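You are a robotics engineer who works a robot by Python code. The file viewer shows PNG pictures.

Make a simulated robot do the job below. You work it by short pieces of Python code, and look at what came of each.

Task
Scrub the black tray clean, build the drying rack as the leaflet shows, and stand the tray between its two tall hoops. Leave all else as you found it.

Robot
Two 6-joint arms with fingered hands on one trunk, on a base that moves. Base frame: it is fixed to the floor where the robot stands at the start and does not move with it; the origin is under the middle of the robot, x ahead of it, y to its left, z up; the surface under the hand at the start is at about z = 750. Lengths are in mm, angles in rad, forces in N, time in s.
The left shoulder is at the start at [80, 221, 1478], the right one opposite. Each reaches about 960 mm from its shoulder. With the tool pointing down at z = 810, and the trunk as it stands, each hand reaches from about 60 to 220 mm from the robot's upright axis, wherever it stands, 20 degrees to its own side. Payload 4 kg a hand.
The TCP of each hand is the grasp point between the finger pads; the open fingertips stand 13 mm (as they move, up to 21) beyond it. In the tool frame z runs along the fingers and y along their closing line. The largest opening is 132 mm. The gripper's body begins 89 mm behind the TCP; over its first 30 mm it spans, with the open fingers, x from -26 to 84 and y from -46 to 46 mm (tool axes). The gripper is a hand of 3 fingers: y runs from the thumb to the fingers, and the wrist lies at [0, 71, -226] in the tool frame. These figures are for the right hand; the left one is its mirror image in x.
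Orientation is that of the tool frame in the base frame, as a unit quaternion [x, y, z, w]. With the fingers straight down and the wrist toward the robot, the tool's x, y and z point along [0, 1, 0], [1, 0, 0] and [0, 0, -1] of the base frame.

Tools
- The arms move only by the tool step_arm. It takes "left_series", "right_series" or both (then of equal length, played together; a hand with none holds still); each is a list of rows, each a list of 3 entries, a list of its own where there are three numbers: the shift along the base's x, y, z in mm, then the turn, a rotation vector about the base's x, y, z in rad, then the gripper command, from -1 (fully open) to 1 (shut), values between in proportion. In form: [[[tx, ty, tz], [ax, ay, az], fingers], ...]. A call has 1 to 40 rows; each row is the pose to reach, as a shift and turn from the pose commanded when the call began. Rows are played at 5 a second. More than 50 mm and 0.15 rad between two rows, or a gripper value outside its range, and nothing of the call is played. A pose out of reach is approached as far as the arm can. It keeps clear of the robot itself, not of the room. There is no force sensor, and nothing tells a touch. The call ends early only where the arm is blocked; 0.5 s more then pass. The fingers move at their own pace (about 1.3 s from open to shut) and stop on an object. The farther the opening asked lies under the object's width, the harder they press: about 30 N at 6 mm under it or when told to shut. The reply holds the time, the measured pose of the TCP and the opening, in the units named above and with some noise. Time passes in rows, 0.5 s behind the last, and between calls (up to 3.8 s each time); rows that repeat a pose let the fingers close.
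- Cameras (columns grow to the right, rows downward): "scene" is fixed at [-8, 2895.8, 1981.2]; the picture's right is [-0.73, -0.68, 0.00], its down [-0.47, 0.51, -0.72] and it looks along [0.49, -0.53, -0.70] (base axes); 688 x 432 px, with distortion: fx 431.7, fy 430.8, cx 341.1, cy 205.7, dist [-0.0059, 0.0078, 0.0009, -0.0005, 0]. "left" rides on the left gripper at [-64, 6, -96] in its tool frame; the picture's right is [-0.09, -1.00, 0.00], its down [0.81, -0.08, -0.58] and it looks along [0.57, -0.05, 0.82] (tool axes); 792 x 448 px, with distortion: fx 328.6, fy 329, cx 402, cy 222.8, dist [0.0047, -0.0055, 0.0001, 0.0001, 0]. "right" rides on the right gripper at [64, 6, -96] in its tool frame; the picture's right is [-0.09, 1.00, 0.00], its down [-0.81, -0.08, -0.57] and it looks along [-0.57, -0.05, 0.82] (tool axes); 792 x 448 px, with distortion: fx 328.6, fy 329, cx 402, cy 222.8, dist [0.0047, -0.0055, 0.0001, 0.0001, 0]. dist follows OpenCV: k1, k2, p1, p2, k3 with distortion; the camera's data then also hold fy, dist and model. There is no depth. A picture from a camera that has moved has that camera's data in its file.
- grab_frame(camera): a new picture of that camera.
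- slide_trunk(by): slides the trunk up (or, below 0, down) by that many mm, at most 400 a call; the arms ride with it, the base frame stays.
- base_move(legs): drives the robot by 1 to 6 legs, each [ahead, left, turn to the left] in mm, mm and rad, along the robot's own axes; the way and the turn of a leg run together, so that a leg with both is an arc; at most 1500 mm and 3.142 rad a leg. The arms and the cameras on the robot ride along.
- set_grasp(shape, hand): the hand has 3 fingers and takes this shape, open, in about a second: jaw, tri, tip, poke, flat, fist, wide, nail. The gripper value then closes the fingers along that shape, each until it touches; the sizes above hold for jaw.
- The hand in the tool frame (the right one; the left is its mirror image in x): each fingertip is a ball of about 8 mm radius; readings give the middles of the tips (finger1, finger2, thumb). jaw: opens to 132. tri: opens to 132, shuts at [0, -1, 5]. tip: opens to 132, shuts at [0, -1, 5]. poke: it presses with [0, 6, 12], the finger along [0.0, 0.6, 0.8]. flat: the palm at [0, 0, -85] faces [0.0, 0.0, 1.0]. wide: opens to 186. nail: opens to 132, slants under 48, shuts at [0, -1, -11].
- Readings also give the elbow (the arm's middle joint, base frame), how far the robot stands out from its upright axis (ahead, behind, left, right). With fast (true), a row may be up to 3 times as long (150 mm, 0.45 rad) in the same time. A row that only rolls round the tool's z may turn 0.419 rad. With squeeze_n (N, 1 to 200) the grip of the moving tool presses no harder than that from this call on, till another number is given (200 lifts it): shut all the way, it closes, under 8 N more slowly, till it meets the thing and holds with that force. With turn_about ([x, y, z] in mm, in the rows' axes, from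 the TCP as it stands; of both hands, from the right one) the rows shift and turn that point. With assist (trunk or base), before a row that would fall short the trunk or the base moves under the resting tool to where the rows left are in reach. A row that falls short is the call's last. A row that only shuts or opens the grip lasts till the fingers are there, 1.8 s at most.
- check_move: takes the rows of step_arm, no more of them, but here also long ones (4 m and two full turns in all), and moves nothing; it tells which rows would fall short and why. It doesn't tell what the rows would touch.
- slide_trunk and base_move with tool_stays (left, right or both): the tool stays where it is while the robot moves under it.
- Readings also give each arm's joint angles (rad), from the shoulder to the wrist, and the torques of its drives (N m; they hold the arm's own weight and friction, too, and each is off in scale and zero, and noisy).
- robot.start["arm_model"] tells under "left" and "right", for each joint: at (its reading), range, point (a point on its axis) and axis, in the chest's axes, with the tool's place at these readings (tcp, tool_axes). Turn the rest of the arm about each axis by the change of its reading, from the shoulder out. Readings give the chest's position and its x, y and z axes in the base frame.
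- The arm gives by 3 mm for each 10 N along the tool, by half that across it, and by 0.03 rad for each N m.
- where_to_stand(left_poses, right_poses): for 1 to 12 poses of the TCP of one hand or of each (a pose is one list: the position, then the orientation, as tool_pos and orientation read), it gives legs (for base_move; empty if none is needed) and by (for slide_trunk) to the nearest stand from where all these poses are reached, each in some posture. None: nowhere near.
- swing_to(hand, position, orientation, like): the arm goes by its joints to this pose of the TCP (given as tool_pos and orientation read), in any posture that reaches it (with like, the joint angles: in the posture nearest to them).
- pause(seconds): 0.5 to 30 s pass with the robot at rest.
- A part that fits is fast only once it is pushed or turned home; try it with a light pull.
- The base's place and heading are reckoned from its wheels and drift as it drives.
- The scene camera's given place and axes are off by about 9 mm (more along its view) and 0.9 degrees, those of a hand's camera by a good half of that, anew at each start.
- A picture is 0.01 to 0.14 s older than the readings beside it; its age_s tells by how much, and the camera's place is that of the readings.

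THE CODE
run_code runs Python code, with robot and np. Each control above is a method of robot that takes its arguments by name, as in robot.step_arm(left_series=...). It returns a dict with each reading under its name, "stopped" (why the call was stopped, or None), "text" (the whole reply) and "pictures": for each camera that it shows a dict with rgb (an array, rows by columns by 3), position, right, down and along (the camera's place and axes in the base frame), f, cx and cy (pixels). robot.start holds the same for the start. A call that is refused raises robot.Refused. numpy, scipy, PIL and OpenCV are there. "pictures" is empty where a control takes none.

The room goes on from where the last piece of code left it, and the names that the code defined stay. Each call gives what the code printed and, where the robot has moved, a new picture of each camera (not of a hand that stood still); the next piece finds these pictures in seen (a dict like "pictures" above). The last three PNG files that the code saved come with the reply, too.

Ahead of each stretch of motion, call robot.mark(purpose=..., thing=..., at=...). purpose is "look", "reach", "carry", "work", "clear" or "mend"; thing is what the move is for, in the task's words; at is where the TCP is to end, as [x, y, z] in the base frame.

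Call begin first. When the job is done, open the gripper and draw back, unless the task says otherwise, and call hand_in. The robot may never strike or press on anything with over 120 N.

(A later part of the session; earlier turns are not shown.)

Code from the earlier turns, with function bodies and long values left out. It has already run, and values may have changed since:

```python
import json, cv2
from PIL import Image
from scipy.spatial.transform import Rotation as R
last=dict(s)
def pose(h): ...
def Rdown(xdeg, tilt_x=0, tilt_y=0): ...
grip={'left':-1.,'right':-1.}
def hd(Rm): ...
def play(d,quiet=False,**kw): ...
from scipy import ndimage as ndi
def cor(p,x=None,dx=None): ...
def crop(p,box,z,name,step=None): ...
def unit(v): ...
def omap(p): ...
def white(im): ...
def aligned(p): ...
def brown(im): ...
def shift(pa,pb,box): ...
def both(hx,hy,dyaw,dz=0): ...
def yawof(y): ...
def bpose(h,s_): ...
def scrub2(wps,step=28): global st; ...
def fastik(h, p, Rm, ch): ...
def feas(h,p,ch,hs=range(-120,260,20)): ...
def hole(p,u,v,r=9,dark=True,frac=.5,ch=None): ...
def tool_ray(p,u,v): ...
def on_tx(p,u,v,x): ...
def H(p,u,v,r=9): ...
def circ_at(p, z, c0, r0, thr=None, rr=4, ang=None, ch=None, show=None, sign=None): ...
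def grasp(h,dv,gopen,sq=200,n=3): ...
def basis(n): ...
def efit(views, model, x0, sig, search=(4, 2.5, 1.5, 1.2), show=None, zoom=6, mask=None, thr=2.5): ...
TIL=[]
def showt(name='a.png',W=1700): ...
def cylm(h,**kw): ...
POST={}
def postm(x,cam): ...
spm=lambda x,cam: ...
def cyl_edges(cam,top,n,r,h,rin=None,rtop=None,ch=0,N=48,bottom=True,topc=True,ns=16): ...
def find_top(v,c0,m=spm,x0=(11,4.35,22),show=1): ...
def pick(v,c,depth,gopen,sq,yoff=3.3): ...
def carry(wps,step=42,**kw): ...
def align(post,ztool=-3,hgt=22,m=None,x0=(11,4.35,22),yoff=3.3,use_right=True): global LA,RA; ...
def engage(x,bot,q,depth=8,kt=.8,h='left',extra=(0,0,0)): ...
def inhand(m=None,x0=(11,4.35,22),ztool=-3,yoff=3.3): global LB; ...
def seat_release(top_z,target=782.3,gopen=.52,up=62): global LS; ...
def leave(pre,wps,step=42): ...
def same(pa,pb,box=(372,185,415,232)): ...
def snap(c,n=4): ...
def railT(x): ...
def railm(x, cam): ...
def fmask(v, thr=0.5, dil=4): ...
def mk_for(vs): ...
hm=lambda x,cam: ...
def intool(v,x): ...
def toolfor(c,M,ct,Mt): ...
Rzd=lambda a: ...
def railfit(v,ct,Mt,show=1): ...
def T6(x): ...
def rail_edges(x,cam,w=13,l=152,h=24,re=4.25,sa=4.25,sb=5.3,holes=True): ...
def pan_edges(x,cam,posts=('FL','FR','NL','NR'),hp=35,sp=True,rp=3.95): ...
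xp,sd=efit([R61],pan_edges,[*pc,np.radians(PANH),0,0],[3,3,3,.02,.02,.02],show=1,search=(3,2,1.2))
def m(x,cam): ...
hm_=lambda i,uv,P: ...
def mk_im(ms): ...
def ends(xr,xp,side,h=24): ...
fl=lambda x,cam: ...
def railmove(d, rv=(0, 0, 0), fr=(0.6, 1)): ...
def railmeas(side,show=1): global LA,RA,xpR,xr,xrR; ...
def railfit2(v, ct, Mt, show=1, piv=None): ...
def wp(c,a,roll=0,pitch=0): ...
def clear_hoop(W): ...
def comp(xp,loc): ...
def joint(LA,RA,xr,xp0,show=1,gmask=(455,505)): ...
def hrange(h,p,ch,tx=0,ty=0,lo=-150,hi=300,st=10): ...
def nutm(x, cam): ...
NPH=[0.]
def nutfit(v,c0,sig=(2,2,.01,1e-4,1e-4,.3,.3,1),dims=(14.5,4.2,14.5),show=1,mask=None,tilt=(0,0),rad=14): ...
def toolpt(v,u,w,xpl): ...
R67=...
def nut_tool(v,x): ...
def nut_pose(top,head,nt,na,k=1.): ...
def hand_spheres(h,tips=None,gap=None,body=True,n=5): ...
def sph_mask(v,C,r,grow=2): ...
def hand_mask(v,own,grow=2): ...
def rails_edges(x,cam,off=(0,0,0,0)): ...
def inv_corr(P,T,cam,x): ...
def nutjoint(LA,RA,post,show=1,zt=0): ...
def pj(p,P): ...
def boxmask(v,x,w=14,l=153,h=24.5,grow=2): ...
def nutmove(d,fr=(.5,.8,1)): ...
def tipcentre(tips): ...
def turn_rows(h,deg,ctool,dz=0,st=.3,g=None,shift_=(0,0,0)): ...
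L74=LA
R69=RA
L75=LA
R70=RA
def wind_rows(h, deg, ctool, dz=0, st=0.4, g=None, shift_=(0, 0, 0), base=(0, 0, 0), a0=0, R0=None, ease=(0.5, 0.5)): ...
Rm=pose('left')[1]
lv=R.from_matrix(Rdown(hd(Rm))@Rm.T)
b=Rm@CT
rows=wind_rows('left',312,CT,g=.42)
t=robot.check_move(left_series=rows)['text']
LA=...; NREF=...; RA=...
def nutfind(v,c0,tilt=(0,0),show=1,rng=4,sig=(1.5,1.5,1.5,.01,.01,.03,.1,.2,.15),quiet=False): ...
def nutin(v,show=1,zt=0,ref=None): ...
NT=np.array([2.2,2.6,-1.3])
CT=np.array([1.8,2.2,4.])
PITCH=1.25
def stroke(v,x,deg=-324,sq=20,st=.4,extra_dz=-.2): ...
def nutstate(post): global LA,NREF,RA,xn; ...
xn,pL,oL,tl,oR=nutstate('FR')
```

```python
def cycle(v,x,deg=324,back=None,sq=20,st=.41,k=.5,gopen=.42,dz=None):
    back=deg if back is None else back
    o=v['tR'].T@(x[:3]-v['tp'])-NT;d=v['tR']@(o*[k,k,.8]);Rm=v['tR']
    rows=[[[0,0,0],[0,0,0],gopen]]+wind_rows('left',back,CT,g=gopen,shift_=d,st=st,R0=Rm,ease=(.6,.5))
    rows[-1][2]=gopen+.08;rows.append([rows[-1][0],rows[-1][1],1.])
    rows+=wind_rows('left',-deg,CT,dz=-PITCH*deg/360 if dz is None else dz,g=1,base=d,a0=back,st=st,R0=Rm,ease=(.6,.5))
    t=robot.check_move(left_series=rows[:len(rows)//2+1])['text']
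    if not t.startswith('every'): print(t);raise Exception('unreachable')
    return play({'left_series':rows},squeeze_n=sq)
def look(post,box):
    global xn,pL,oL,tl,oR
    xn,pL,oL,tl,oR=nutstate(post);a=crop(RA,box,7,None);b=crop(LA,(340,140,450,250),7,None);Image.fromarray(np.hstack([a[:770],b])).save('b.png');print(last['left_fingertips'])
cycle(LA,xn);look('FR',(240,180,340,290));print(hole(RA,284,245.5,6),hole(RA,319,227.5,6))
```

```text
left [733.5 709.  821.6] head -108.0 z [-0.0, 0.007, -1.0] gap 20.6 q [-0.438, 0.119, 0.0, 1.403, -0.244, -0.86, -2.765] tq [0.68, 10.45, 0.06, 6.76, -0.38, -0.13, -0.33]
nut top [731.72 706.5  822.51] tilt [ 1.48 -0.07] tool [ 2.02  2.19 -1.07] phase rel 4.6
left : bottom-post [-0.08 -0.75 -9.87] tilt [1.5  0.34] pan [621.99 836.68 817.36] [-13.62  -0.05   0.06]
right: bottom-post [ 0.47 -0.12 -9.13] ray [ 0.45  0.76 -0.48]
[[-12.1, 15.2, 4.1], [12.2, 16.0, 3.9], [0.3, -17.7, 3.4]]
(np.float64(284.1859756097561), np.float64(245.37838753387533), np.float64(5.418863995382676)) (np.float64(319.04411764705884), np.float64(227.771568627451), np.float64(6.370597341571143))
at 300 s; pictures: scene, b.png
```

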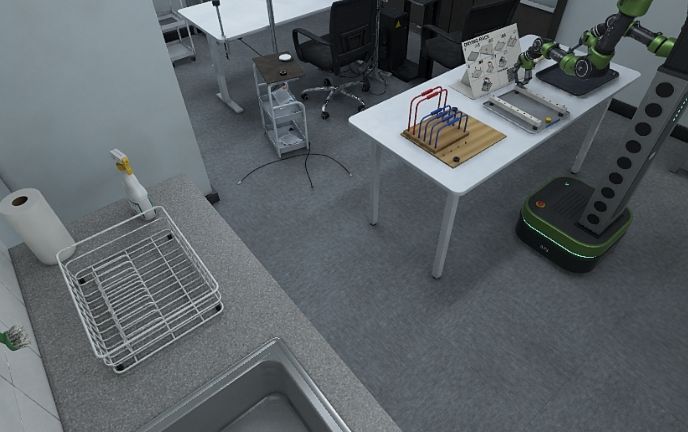

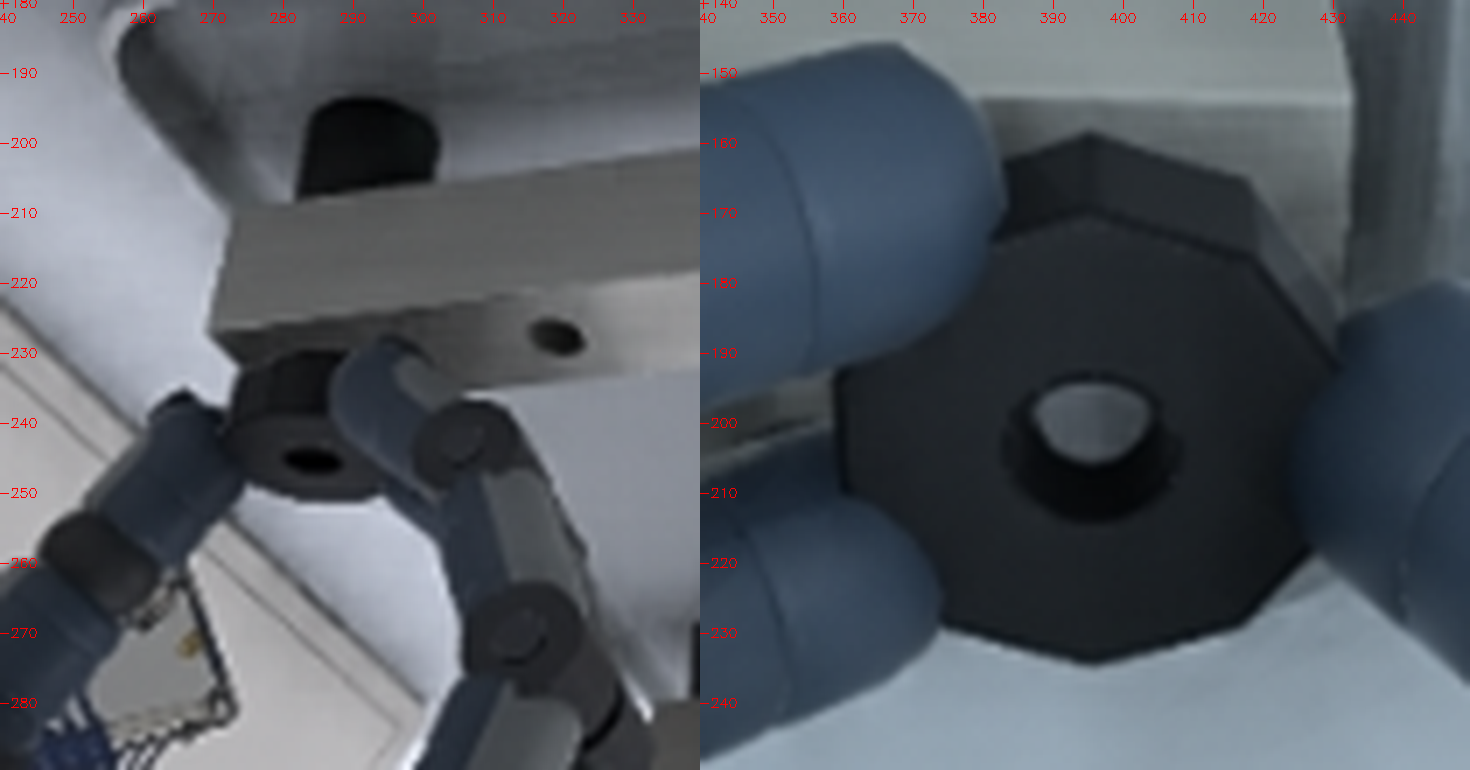

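```python
cycle(LA,xn);look('FR',(240,180,340,290));print(hole(RA,284,244.5,6),hole(RA,319,227.5,6))
```

```text
left [734.7 709.3 819.2] head -107.8 z [-0.001, 0.002, -1.0] gap 20.6 q [-0.435, 0.119, 0.0, 1.398, -0.241, -0.855, -2.765] tq [0.01, 10.43, 0.06, 6.72, -0.16, 0.0, -0.21]
nut top [729.71 706.4  819.44] tilt [ 1.87 -0.12] tool [ 2.44  2.33 -1.34] phase rel 9.5
left : bottom-post [ -0.11  -0.83 -11.  ] tilt [1.82 0.33] pan [619.8  836.56 815.54] [-13.57   0.03   0.01]
right: bottom-post [  1.04  -0.7  -10.23] ray [ 0.44  0.76 -0.48]
[[-12.4, 15.3, 4.6], [12.2, 16.0, 3.9], [0.3, -17.7, 3.4]]
(np.float64(284.27386731391584), np.float64(244.75687702265373), np.float64(4.958773911734415)) (np.float64(319.07809381237524), np.float64(227.8186127744511), np.float64(6.314135985589777))
at 309 s; pictures: scene, b.png
```

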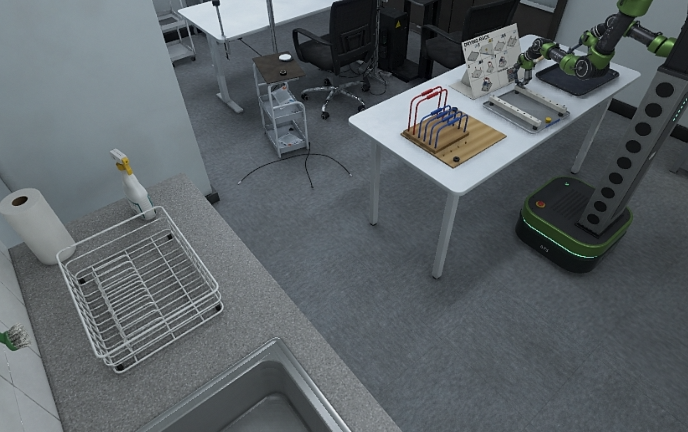

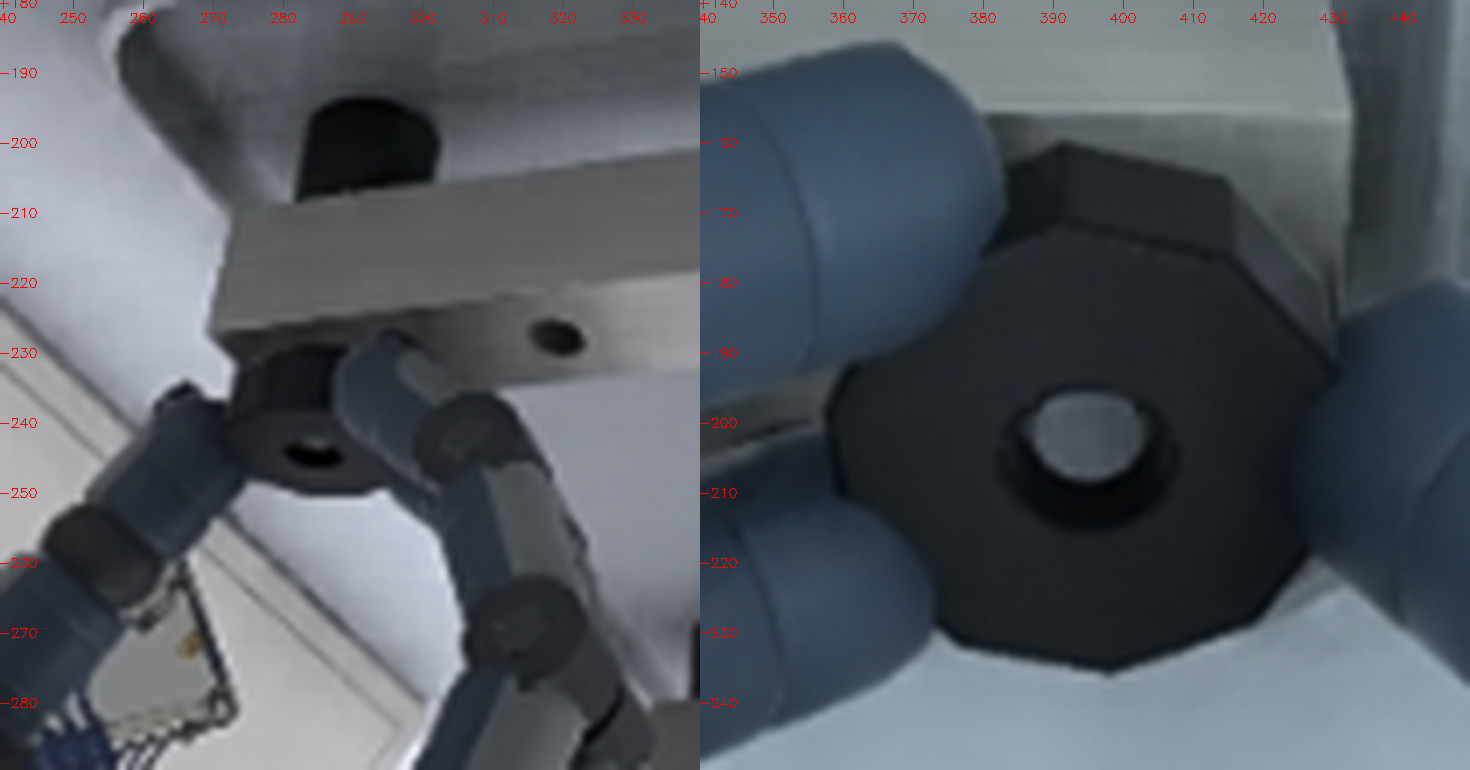

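```python
cycle(LA,xn,deg=180,back=330);look('FR',(240,180,340,290));print(hole(RA,284,244.5,6),hole(RA,319,227.5,6))
```

```text
left [731.1 710.  819.4] head 42.3 z [-0.0, -0.004, -1.0] gap 20.3 q [-0.431, 0.567, 0.0, 0.731, -0.164, -1.974, -0.255] tq [-3.52, 16.17, -0.24, 4.43, 1.44, -1.26, -0.7]
nut top [732.23 710.45 818.65] tilt [ 1.4  -0.52] tool [ 2.8   3.48 -1.13] phase rel 13.0
left : bottom-post [  0.27   0.21 -11.87] tilt [ 1.44 -0.19] pan [621.62 839.61 815.6 ] [-13.47   0.04  -0.01]
right: bottom-post [  1.64  -0.09 -11.16] ray [ 0.44  0.75 -0.48]
[[-11.4, 16.9, 4.6], [12.6, 17.1, 5.2], [0.2, -17.4, 2.3]]
(np.float64(284.3481075697211), np.float64(244.15288844621514), np.float64(4.469222008138874)) (np.float64(319.0881818181818), np.float64(227.61636363636364), np.float64(6.615709285501534))
at 317 s; pictures: scene, left, b.png
```

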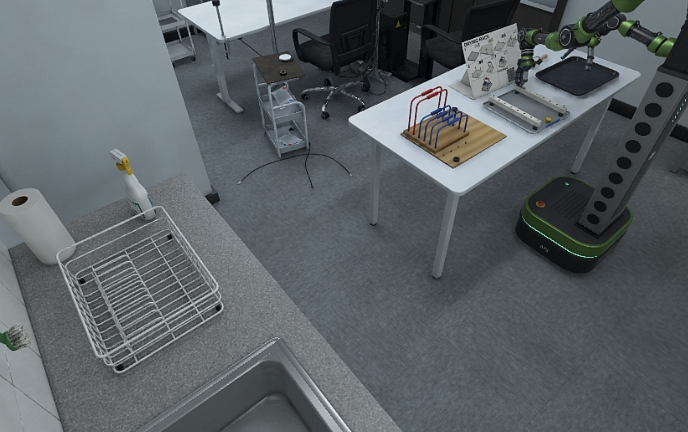

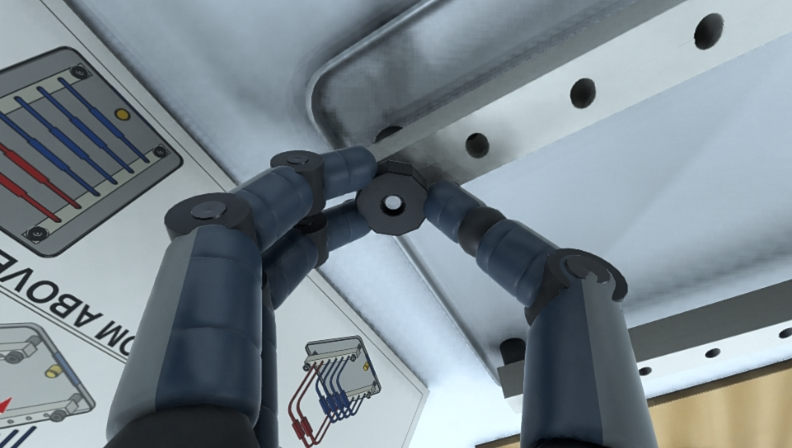

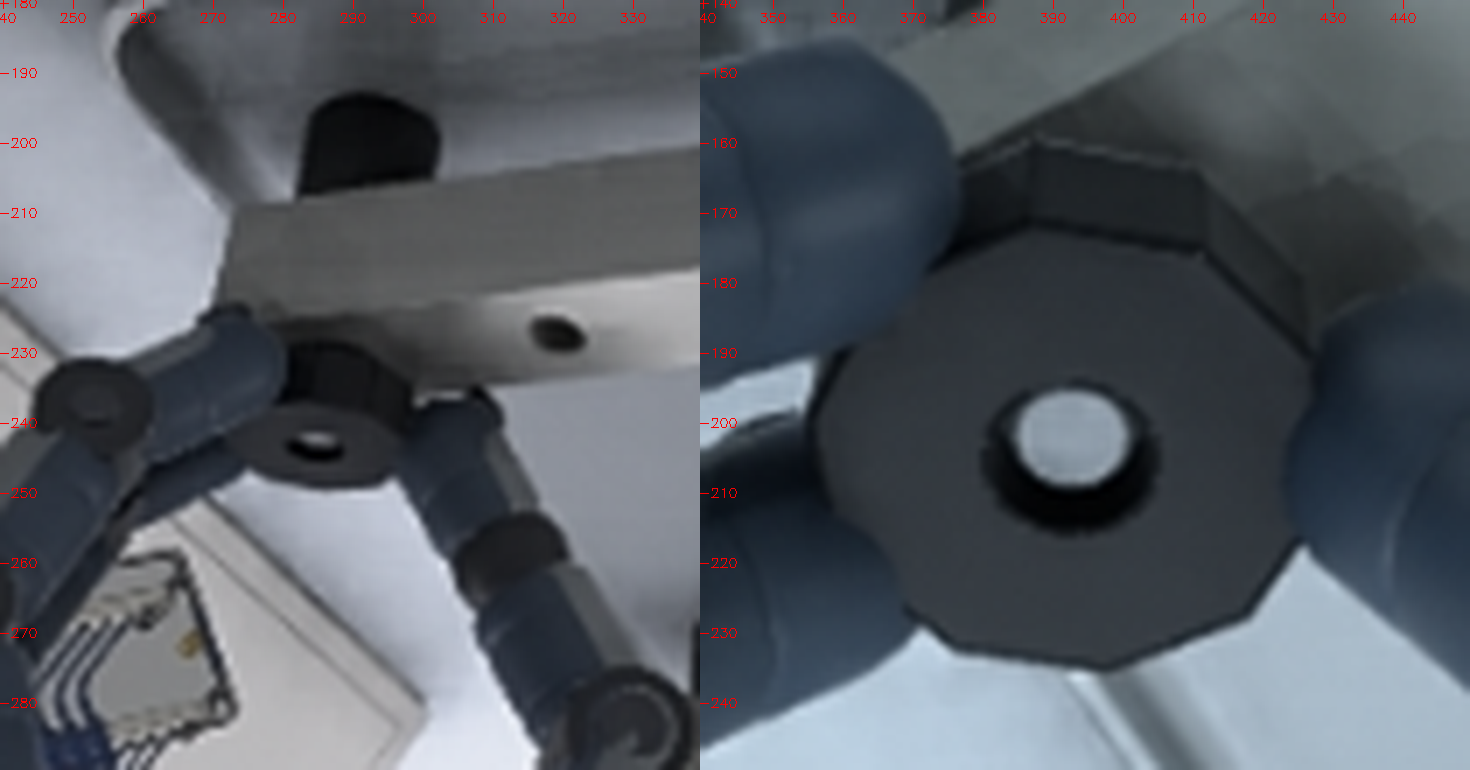

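```python
def more(deg,sq=None,k=.6):
    o=LA['tR'].T@(xn[:3]-LA['tp'])-NT;d=LA['tR']@(o*[k,k,0]);ph0=np.degrees(xn[8])
    play({'left_series':wind_rows('left',-deg,CT,dz=-PITCH*deg/360,g=1,shift_=d,st=.3,R0=LA['tR'])},**({'squeeze_n':sq} if sq else {}));return ph0
ph0=more(27);look('FR',(240,180,340,290));print('nut turned (mod 36)',(ph0-np.degrees(xn[8]))%36)
```

```text
left [730.1 710.8 818.8] head 15.4 z [0.0, 0.0, -1.0] gap 20.2 q [-0.485, 0.504, 0.0, 0.838, -0.429, -1.895, -0.681] tq [-3.43, 16.61, -0.46, 5.68, 0.86, -0.93, -0.5]
nut top [732.65 710.15 819.85] tilt [ 1.48 -1.05] tool [ 2.43  3.4  -1.67] phase rel 13.4
Traceback (most recent call last):
  File "code156", line 11, in nutstate
    LA=snap('left');RA=snap('right');TIL.clear();NREF=(0,np.array([0,0,-1.]));return nutjoint(LA,RA,post,zt=-1.3)
                                                                                     ~~~~~~~~^^^^^^^^^^^^^^^^^^^^
  File "code145", line 44, in nutjoint
    pL,sd=efit([LA],rails_edges,xp,[3,3,3,.01,.01,.01],search=(7,5,3,2,1.2),mask=lambda i,uv,P:mk_im([mL])(i,uv,P)&front(P,LA),show=show)
          ~~~~^^^^^^^^^^^^^^^^^^^^^^^^^^^^^^^^^^^^^^^^^^^^^^^^^^^^^^^^^^^^^^^^^^^^^^^^^^^^^^^^^^^^^^^^^^^^^^^^^^^^^^^^^^^^^^^^^^^^^^^^^^^
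  File "code85", line 37, in efit
    r=least_squares(f,x,x_scale=np.minimum(sig,1),max_nfev=25);x=r.x
  File "code85", line 35, in f
    e_=((pj(c,model(y,c['position'])[0])-q)*nr).sum(1)/.4;out.append(w*np.sign(e_)*np.sqrt(np.log1p(e_**2)+1e-12))
         ~~~~~~~~~~~~~~~~~~~~~~~~~~~~~~~^~
ValueError: operands could not be broadcast together with shapes (620,2) (554,2)
at 318 s; pictures: scene, left
```

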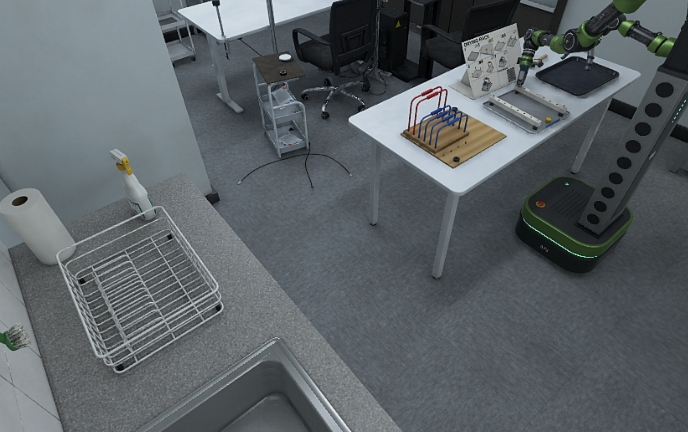

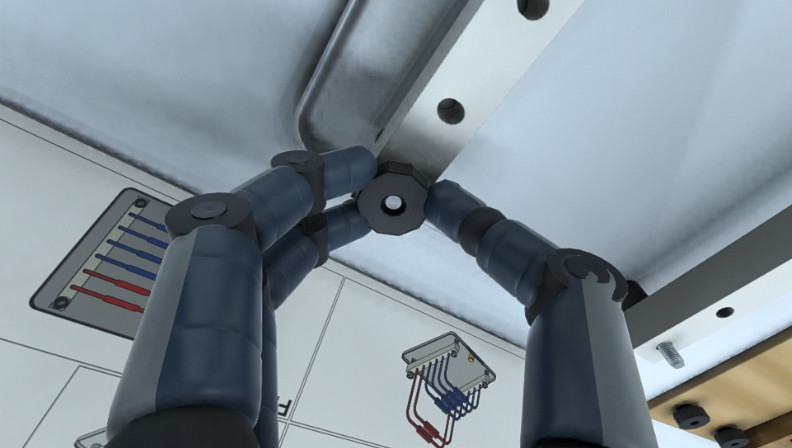

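```python
def rail_edges(x,cam,w=13,l=152,h=24,re=4.25,sa=4.25,sb=5.3,holes=True,ref=None):
    c,M=T6(x);P,T=railm(np.r_[x[:6],w,l,h,re,sa,sb],cam)
    c_,M_=T6(x if ref is None else ref);cl=M_.T@(cam-c_);Q=[];U=[];sg=1 if cl[1]>0 else -1
    if abs(cl[1])>w+25:
        s=np.linspace(-l+3,l-3,50);Q.append(np.c_[s,0*s+sg*w,0*s-h]);U.append(np.tile([1,0,0],(50,1)))
        for e in(1,-1):
            z=np.linspace(-h+2,-2,8);Q.append(np.c_[0*z+e*l,0*z+sg*w,z]);U.append(np.tile([0,0,1],(8,1)))
        Q=np.vstack(Q);U=np.vstack(U).astype(float);P=np.vstack([P,c+Q@M.T]);T=np.vstack([T,U@M.T])
    return P,T
def rails_edges(x,cam):
    out=[rail_edges(comp(x,[0,s*100,-11.6,0,0,0]),cam,w=13.05,l=152,h=23.7,ref=comp(xp,[0,s*100,-11.6,0,0,0])) for s in(-1,1)]
    return np.vstack([o[0] for o in out]),np.vstack([o[1] for o in out])
look('FR',(240,180,340,290))
ph0=more(63);look('FR',(240,180,340,290));print('nut turned (mod 36)',(ph0-np.degrees(xn[8]))%36)
```

```text
nut top [732.65 710.15 819.85] tilt [ 1.49 -1.09] tool [ 2.42  3.41 -1.67] phase rel 13.6
left : bottom-post [  0.16  -0.23 -11.04] tilt [ 1.63 -0.78] pan [622.43 840.03 815.94] [-13.56   0.07  -0.08]
right: bottom-post [  0.92  -0.56 -10.99] ray [ 0.44  0.76 -0.48]
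[[-11.4, 16.9, 4.6], [12.6, 17.1, 5.2], [0.2, -17.4, 2.3]]
left [733.1 710.6 819. ] head -47.8 z [-0.003, -0.001, -1.0] gap 20.6 q [-0.538, 0.271, 0.0, 1.196, -0.702, -1.401, -1.611] tq [-2.06, 12.44, -0.45, 5.2, 0.39, -1.13, -0.43]
nut top [731.87 707.7  819.66] tilt [1.24 0.42] tool [ 2.04  2.74 -2.19] phase rel 10.9
left : bottom-post [ -0.03  -0.16 -10.47] tilt [1.06 1.06] pan [621.98 837.09 815.84] [-13.61   0.04   0.36]
right: bottom-post [ -0.35  -0.87 -11.62] ray [ 0.44  0.76 -0.48]
[[-11.6, 16.3, 3.8], [12.6, 17.1, 5.2], [-0.2, -18.7, 3.5]]
nut turned (mod 36) 29.795094470369204
at 319 s; pictures: scene, left, b.png
```

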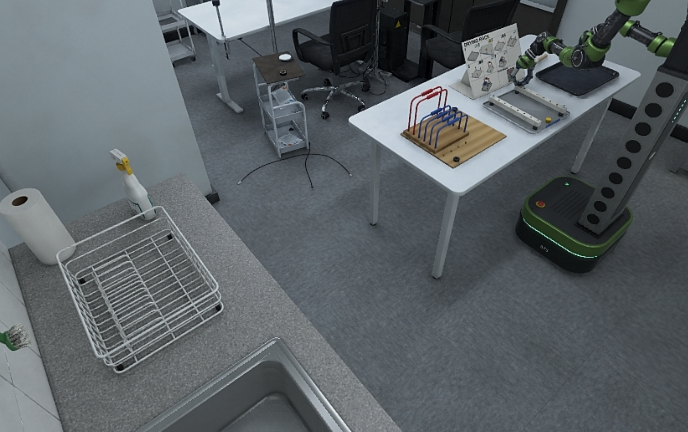

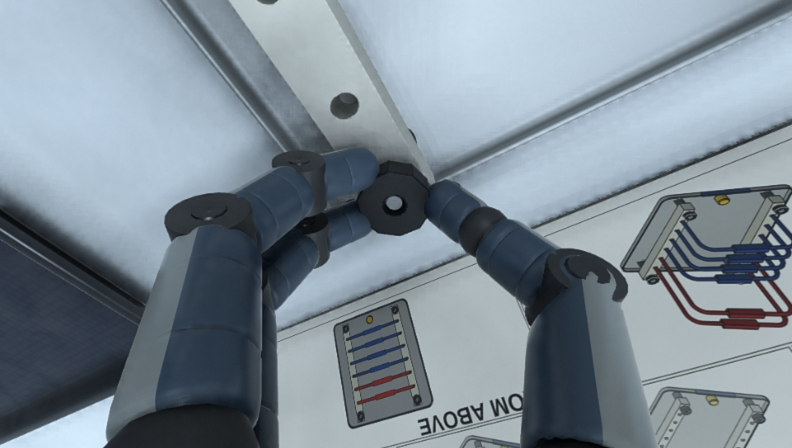

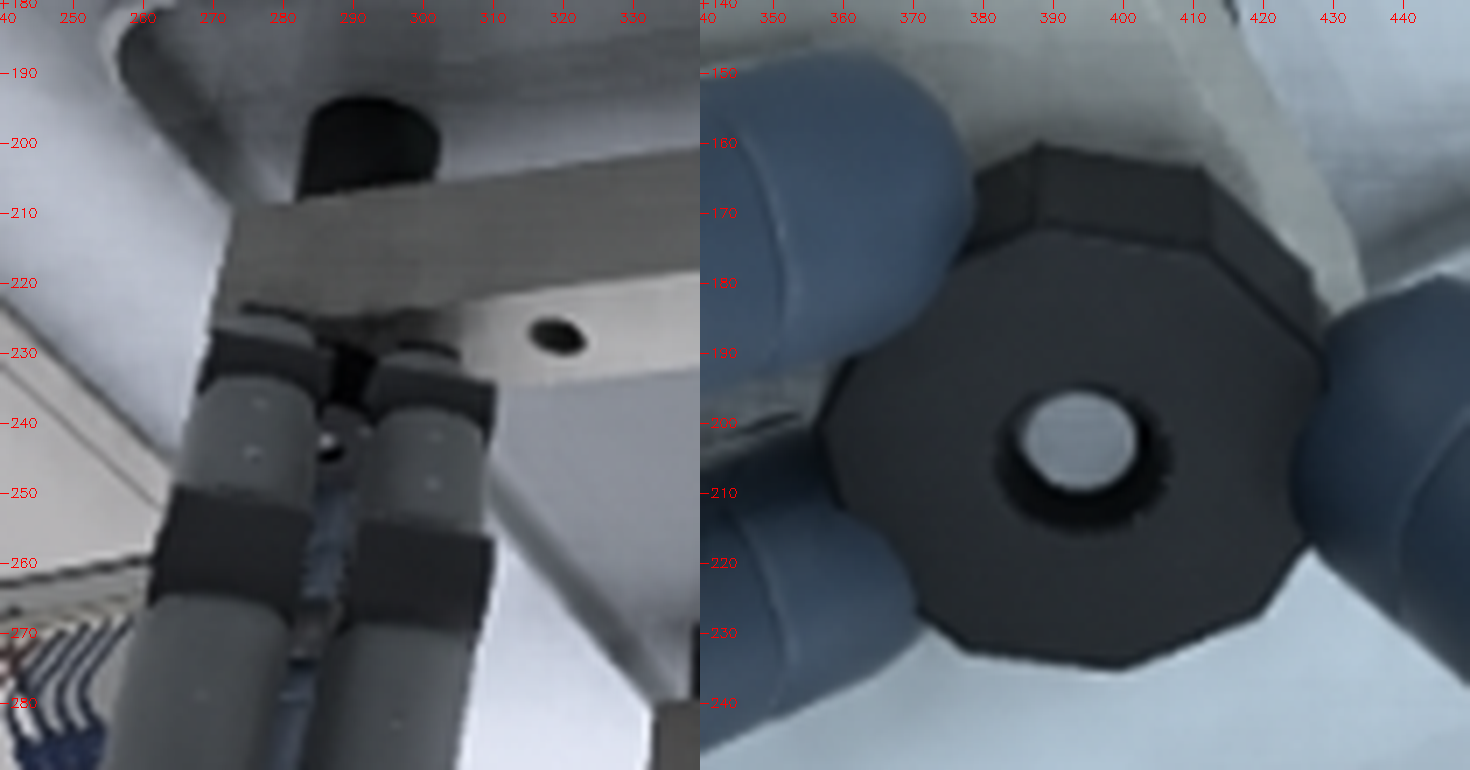

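```python
def sunk(v,x,d0=3,show=1):
    n=unit([x[3],x[4],1]);cv=cor(v);cam=cv['position'];u,w,_=basis(n)
    def m(y,cam_): return cyl_edges(cam_,x[:3]-y[0]*n+y[1]*np.cross(n,unit(np.cross(cam-x[:3],n))),n,y[2],0,N=36)
    def inb(i,uv,P):
        t=((x[:3]-P)@n)/((cam-P)@n);Q=P+t[:,None]*(cam-P);return np.linalg.norm(Q-x[:3],axis=1)<3.9
    im=cv2.GaussianBlur(v['rgb'].astype(np.float32).mean(2),(0,0),.6);best=[]
    for d in np.arange(0,10,.25):
        a=m([d,0,2.3],cam)[0];b=m([d,0,3.6],cam)[0];ok=inb(0,0,b)
        if ok.sum()<5: continue
        qa=pj(cv,a[ok]);qb=pj(cv,b[ok]);best.append(((ndi.map_coordinates(im,qa.T[::-1],order=1)-ndi.map_coordinates(im,qb.T[::-1],order=1)).mean(),d))
    y,sd=efit([v],m,[max(best)[1],0,2.95],[1,.3,.02],search=(2,1.2),mask=inb,show=show);return y[0]
d_before=sunk(LA,xn);print('tip below nut top',d_before)
ph0=more(63);look('FR',(240,180,340,290));print('nut turned (mod 36)',(ph0-np.degrees(xn[8]))%36);TIL.clear();print('tip below',sunk(LA,xn));print('first',sunk(L74,nutin(L74,show=0)),sunk(L75,nutin(L75,show=0)));showt('a.png')
```

```text
tip below nut top 1.969623065787818
left [734.1 708.8 818.5] head -110.9 z [0.002, -0.003, -1.0] gap 20.5 q [-0.426, 0.117, 0.0, 1.395, -0.19, -0.833, -2.841] tq [0.15, 11.74, -0.38, 7.25, -0.07, 0.5, -0.23]
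nut top [731.48 706.25 819.19] tilt [ 2.38 -1.32] tool [ 2.26  2.8  -1.57] phase rel 13.5
left : bottom-post [ -0.22  -0.63 -12.07] tilt [ 2.65 -0.76] pan [621.25 836.3  816.14] [-13.46  -0.03  -0.03]
right: bottom-post [  0.71  -0.31 -11.25] ray [ 0.44  0.75 -0.48]
[[-11.6, 16.3, 3.8], [12.6, 17.1, 5.2], [0.1, -16.8, 2.9]]
nut turned (mod 36) 24.37211144122306
tip below 1.886178121347237
nut top [732.83 710.1  823.81] tilt [ 0.74 -0.31] tool [ 2.76  3.19 -0.2 ] phase rel 2.6
nut top [730.9  705.4  824.49] tilt [2.49 0.02] tool [ 3.05  2.81 -0.33] phase rel 1.1
first 6.752697205054865 6.336399593829471
at 321 s; pictures: scene, left, b.png, a.png
```

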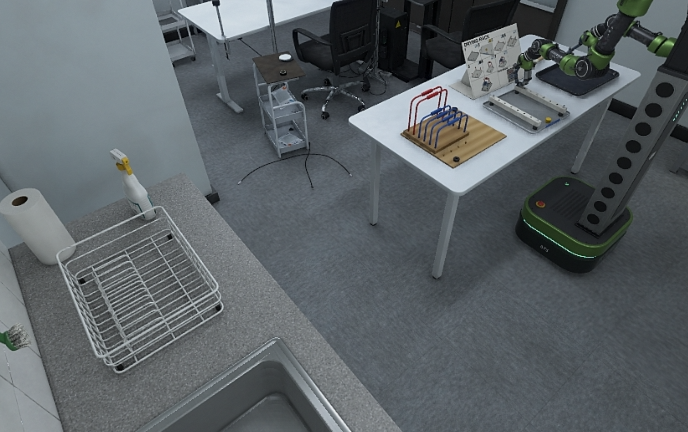

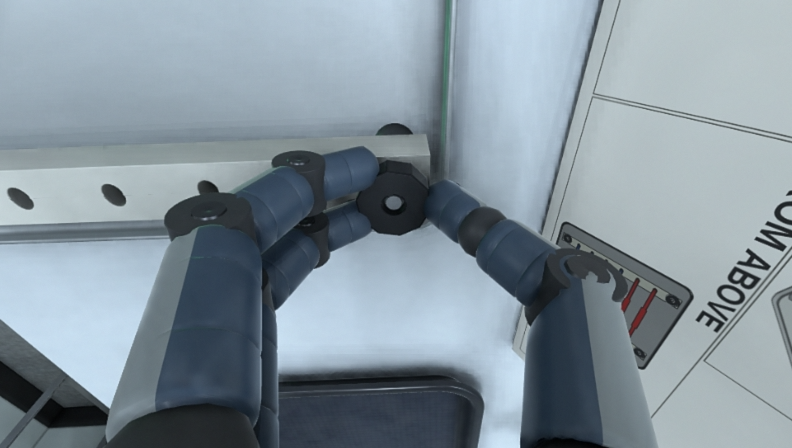

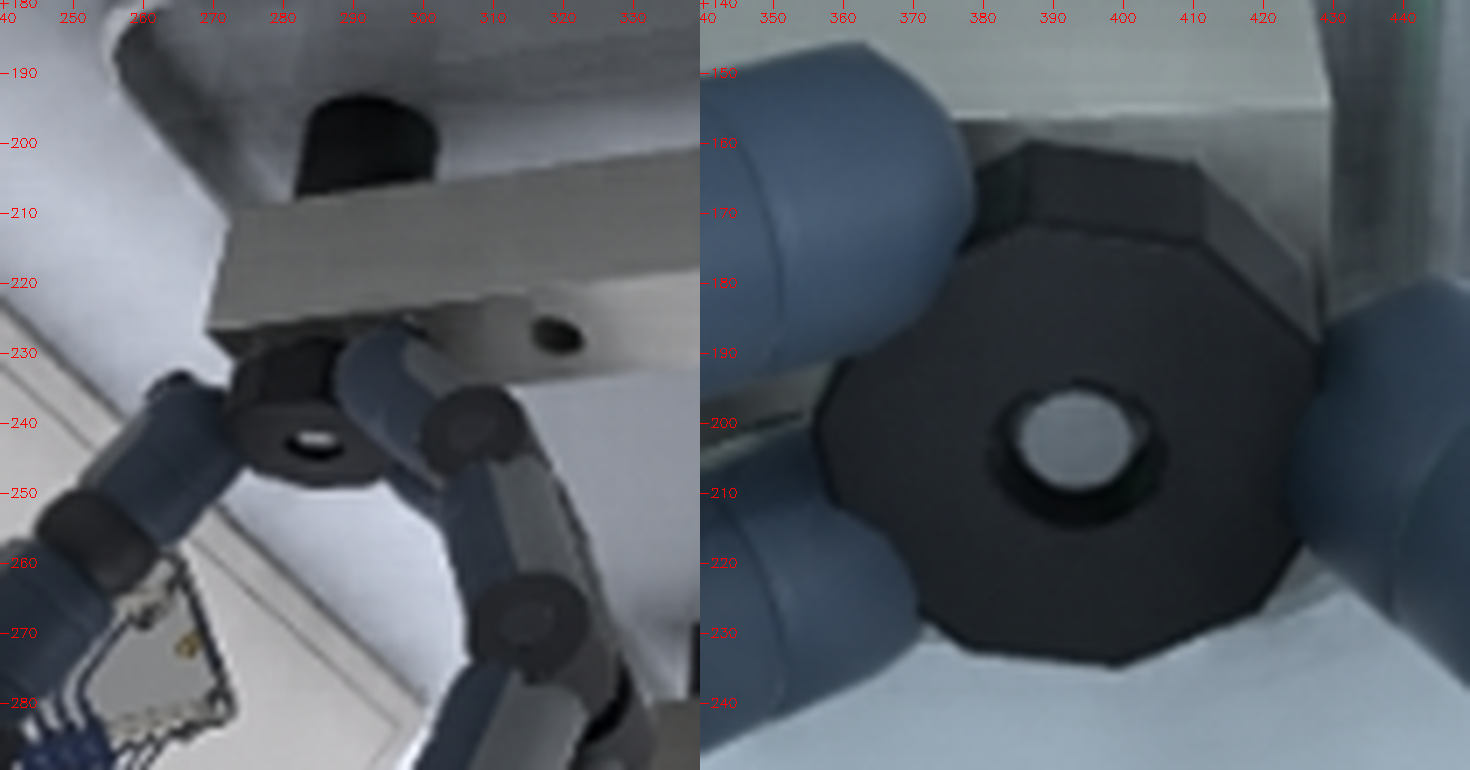

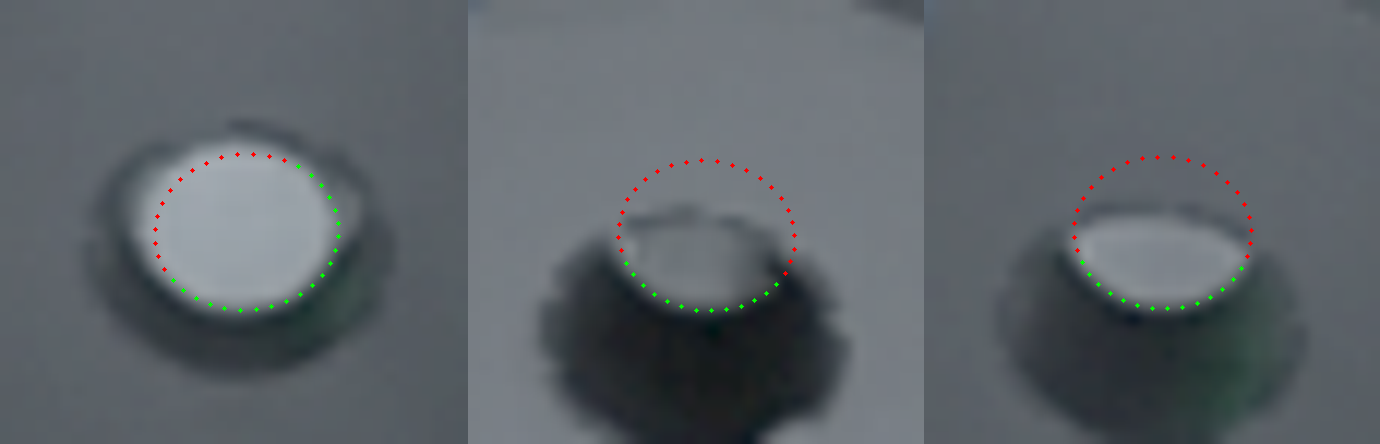

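```python
def look2(post,box,ph0=None,deg=None):
    global LA,RA,xn,NREF
    LA=snap('left');RA=snap('right');TIL.clear();NREF=(0,np.array([0,0,-1.]));xn=nutin(LA,zt=-1.5)
    try: print('tip below top %.2f'%sunk(LA,xn))
    except Exception as e_: print('no tip',e_)
    if ph0 is not None: print('nut turned %.1f (mod 36), hand %.1f (mod 36)'%((ph0-np.degrees(xn[8]))%36,deg%36))
    a=crop(RA,box,7,None);b=crop(LA,(340,140,450,250),7,None);Image.fromarray(np.hstack([a[:770],b])).save('b.png');print(last['left_fingertips'])
ph0=np.degrees(xn[8]);cycle(LA,xn,deg=99,back=191);look2('FR',(240,180,340,290),ph0,99)
```

```text
left [730.4 712.9 818. ] head -18.2 z [-0.004, 0.001, -1.0] gap 21.8 q [-0.531, 0.379, 0.0, 1.035, -0.648, -1.681, -1.187] tq [-1.93, 18.64, -0.12, 7.89, -0.3, 0.44, 0.0]
nut top [733.34 707.96 820.1 ] tilt [ 1.14 -1.05] tool [ 5.15  3.99 -1.93] phase rel 9.0
tip below top 1.42
nut turned 19.9 (mod 36), hand 27.0 (mod 36)
[[-11.9, 13.9, 4.1], [12.0, 20.1, 5.3], [0.1, -16.8, 2.9]]
at 327 s; pictures: scene, left, b.png
```

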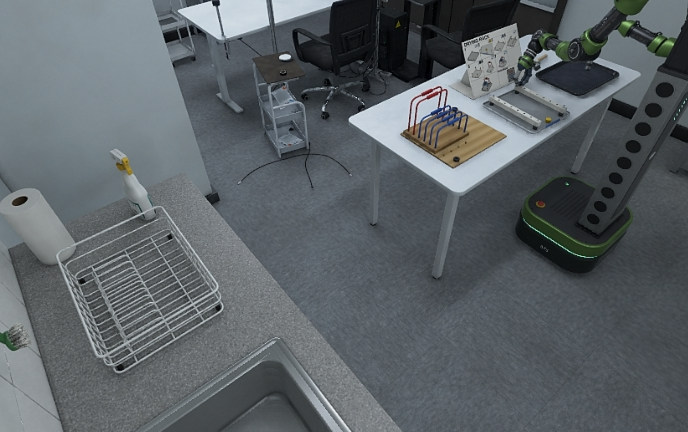

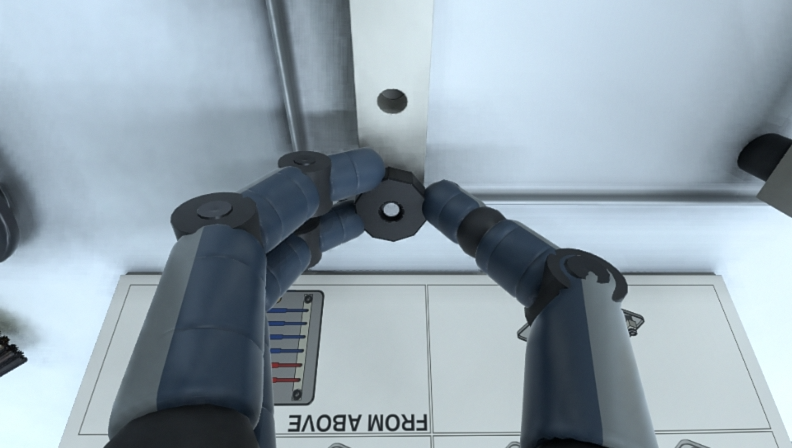

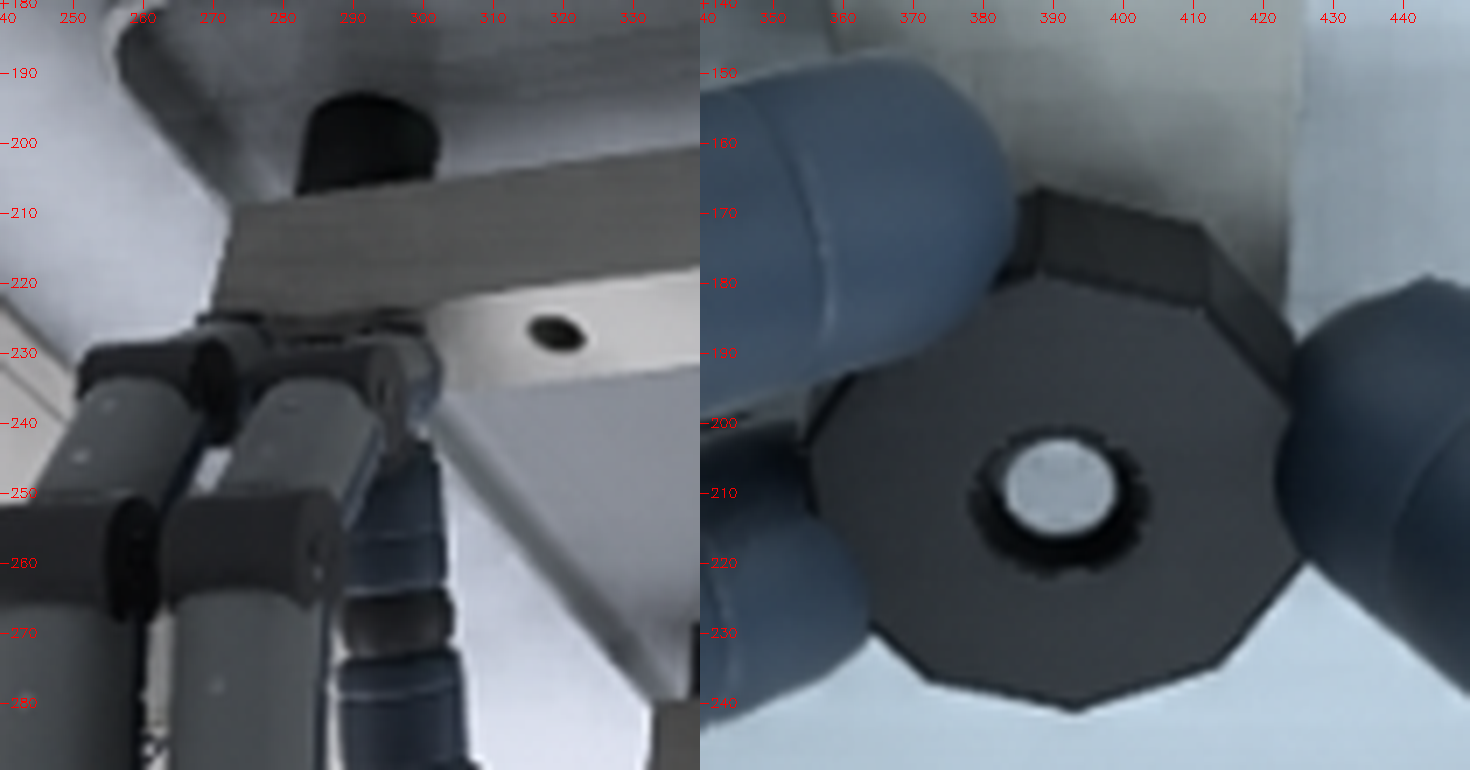

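```python
ph0=more(90,k=.8);look2('FR',(240,180,340,290),ph0,90)
crop(L74,(680,385,792,448),10,'a.png')
```

```text
left [734.4 702.  817.9] head -108.1 z [-0.002, 0.003, -1.0] gap 21.5 q [-0.442, 0.133, 0.0, 1.379, -0.244, -0.852, -2.756] tq [4.68, 11.43, -0.73, 7.36, -2.69, 0.18, -1.41]
nut top [733.35 704.59 819.2 ] tilt [0.61 0.54] tool [-2.84  0.78 -0.46] phase rel -1.1
tip below top 3.13
nut turned 27.9 (mod 36), hand 18.0 (mod 36)
[[-12.0, 23.0, 5.1], [12.3, 12.6, 3.3], [-0.3, -15.6, 1.9]]
at 329 s; pictures: scene, left, b.png, a.png
```

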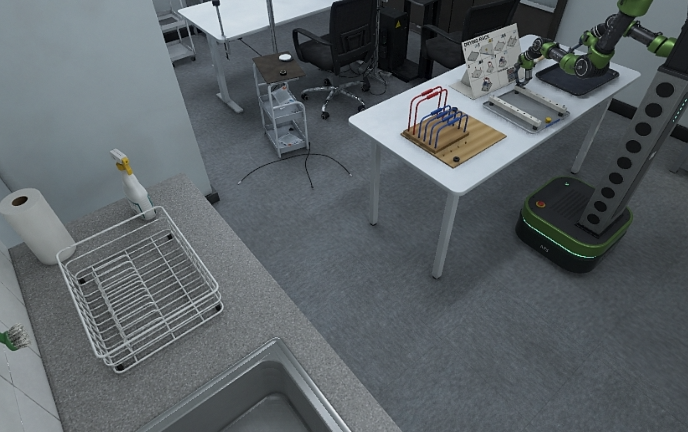

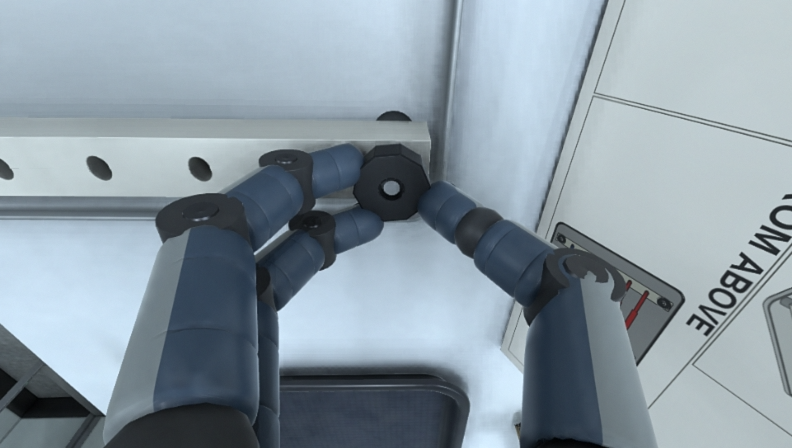

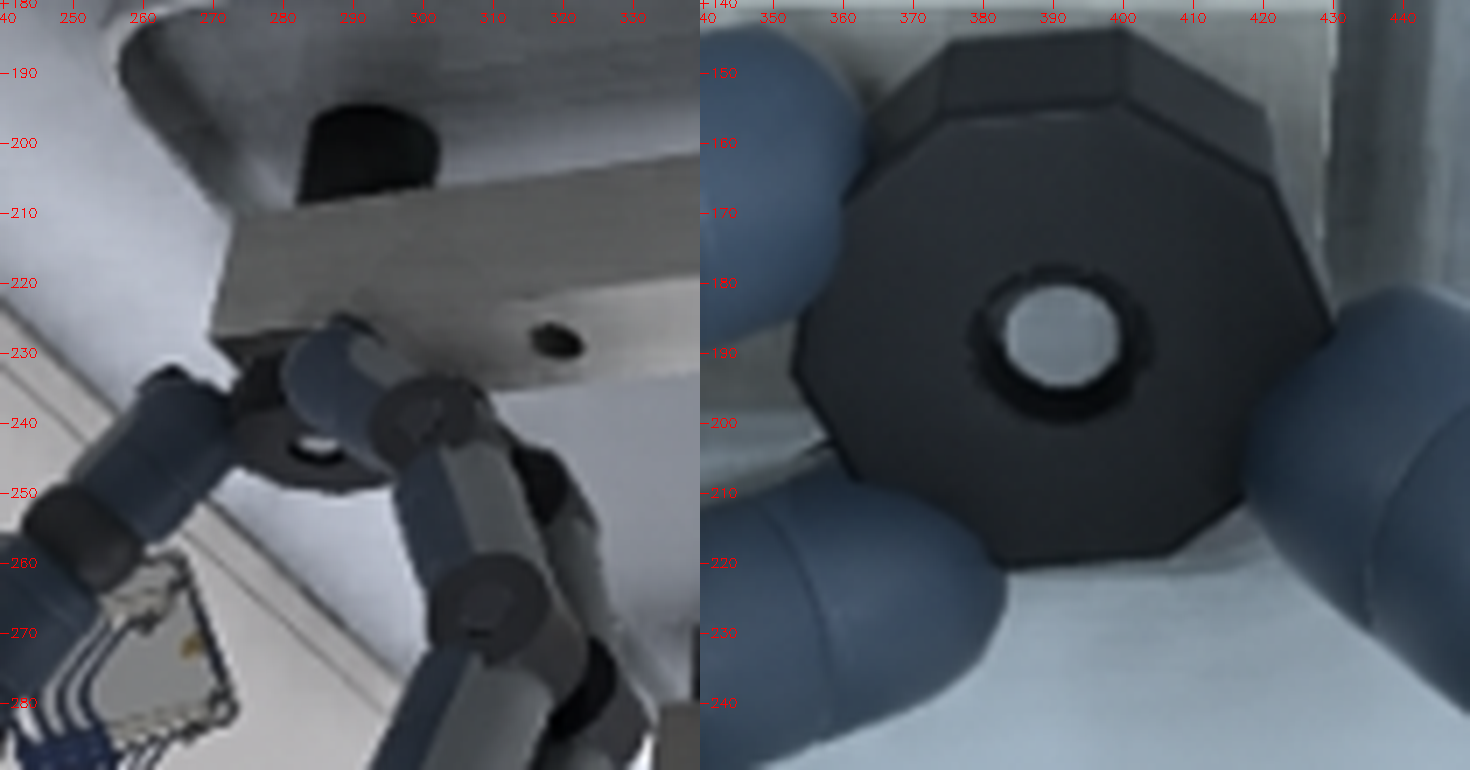

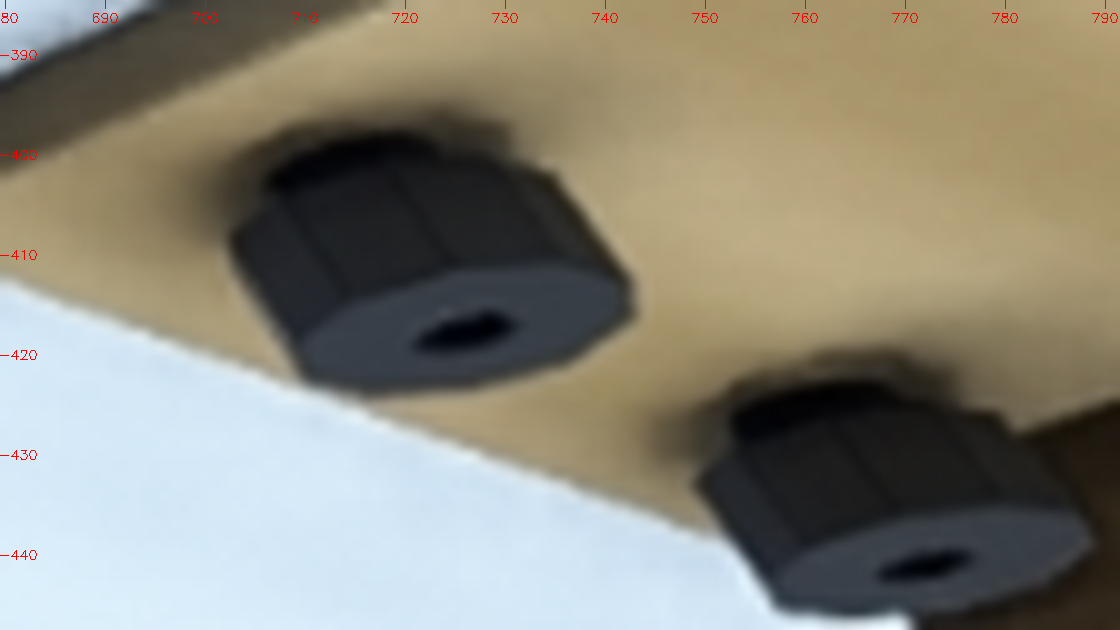

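```python
TIL.clear();xn=nutfind(LA,LA['tp']+LA['tR']@[-3,3,-1.5],rng=5);print(sunk(LA,xn,show=1))
NREF=(0,np.array([0,0,-1.]))
def panfit(RA,LA=None,show=0):
    m_=hand_mask(RA,RA)|sph_mask(RA,np.array([np.array(POST[k])-[0,0,2] for k in POST]),[16]*4,2)
    if LA is not None: m_|=hand_mask(RA,LA,4)
    return efit([RA],rails_edges,xp,[3,3,3,.02,.02,.02],search=(5,3,2,1.2),mask=mk_im([m_]),show=show)[0]
for v in(R67,R69,R70,RA):
    q=panfit(v,LA);b_=shift(R67,v,(325,285,490,345));print(q[:3],np.degrees(q[3:]),'board shift px',b_,'hole',np.round(hole(v,319,227.5,6)[:2],2),np.round(hole(v,505.5,204,6)[:2],2))
showt('a.png');print(last['chest position'],last['chest axes'])
```

```text
nut top [730.21 707.09 820.32] tilt [ 0.15 -1.02] tool [-4.24  4.55 -1.57] phase rel -8.3
1.3473454297007903
[621.97 838.93 815.47] [-13.68   0.01  -0.07] board shift px [ 0. -0.] hole [318.51 227.09] [505.84 204.01]
[621.68 839.62 817.49] [-13.63  -0.07   0.1 ] board shift px [1.09 0.02] hole [319.03 227.8 ] [506.09 204.64]
[621.72 839.68 817.4 ] [-13.64  -0.04   0.09] board shift px [0.4 0.2] hole [318.85 227.58] [505.71 204.56]
[621.65 838.39 815.86] [-13.48   0.02  -0.03] board shift px [0.39 0.28] hole [318.91 228.45] [505.14 205.29]
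[202.7, 760.0, 1469.0] [[0.9873, -0.1587, -0.0009], [0.1587, 0.9873, 0.0016], [0.0006, -0.0017, 1.0]]
at 329 s; pictures: a.png
```

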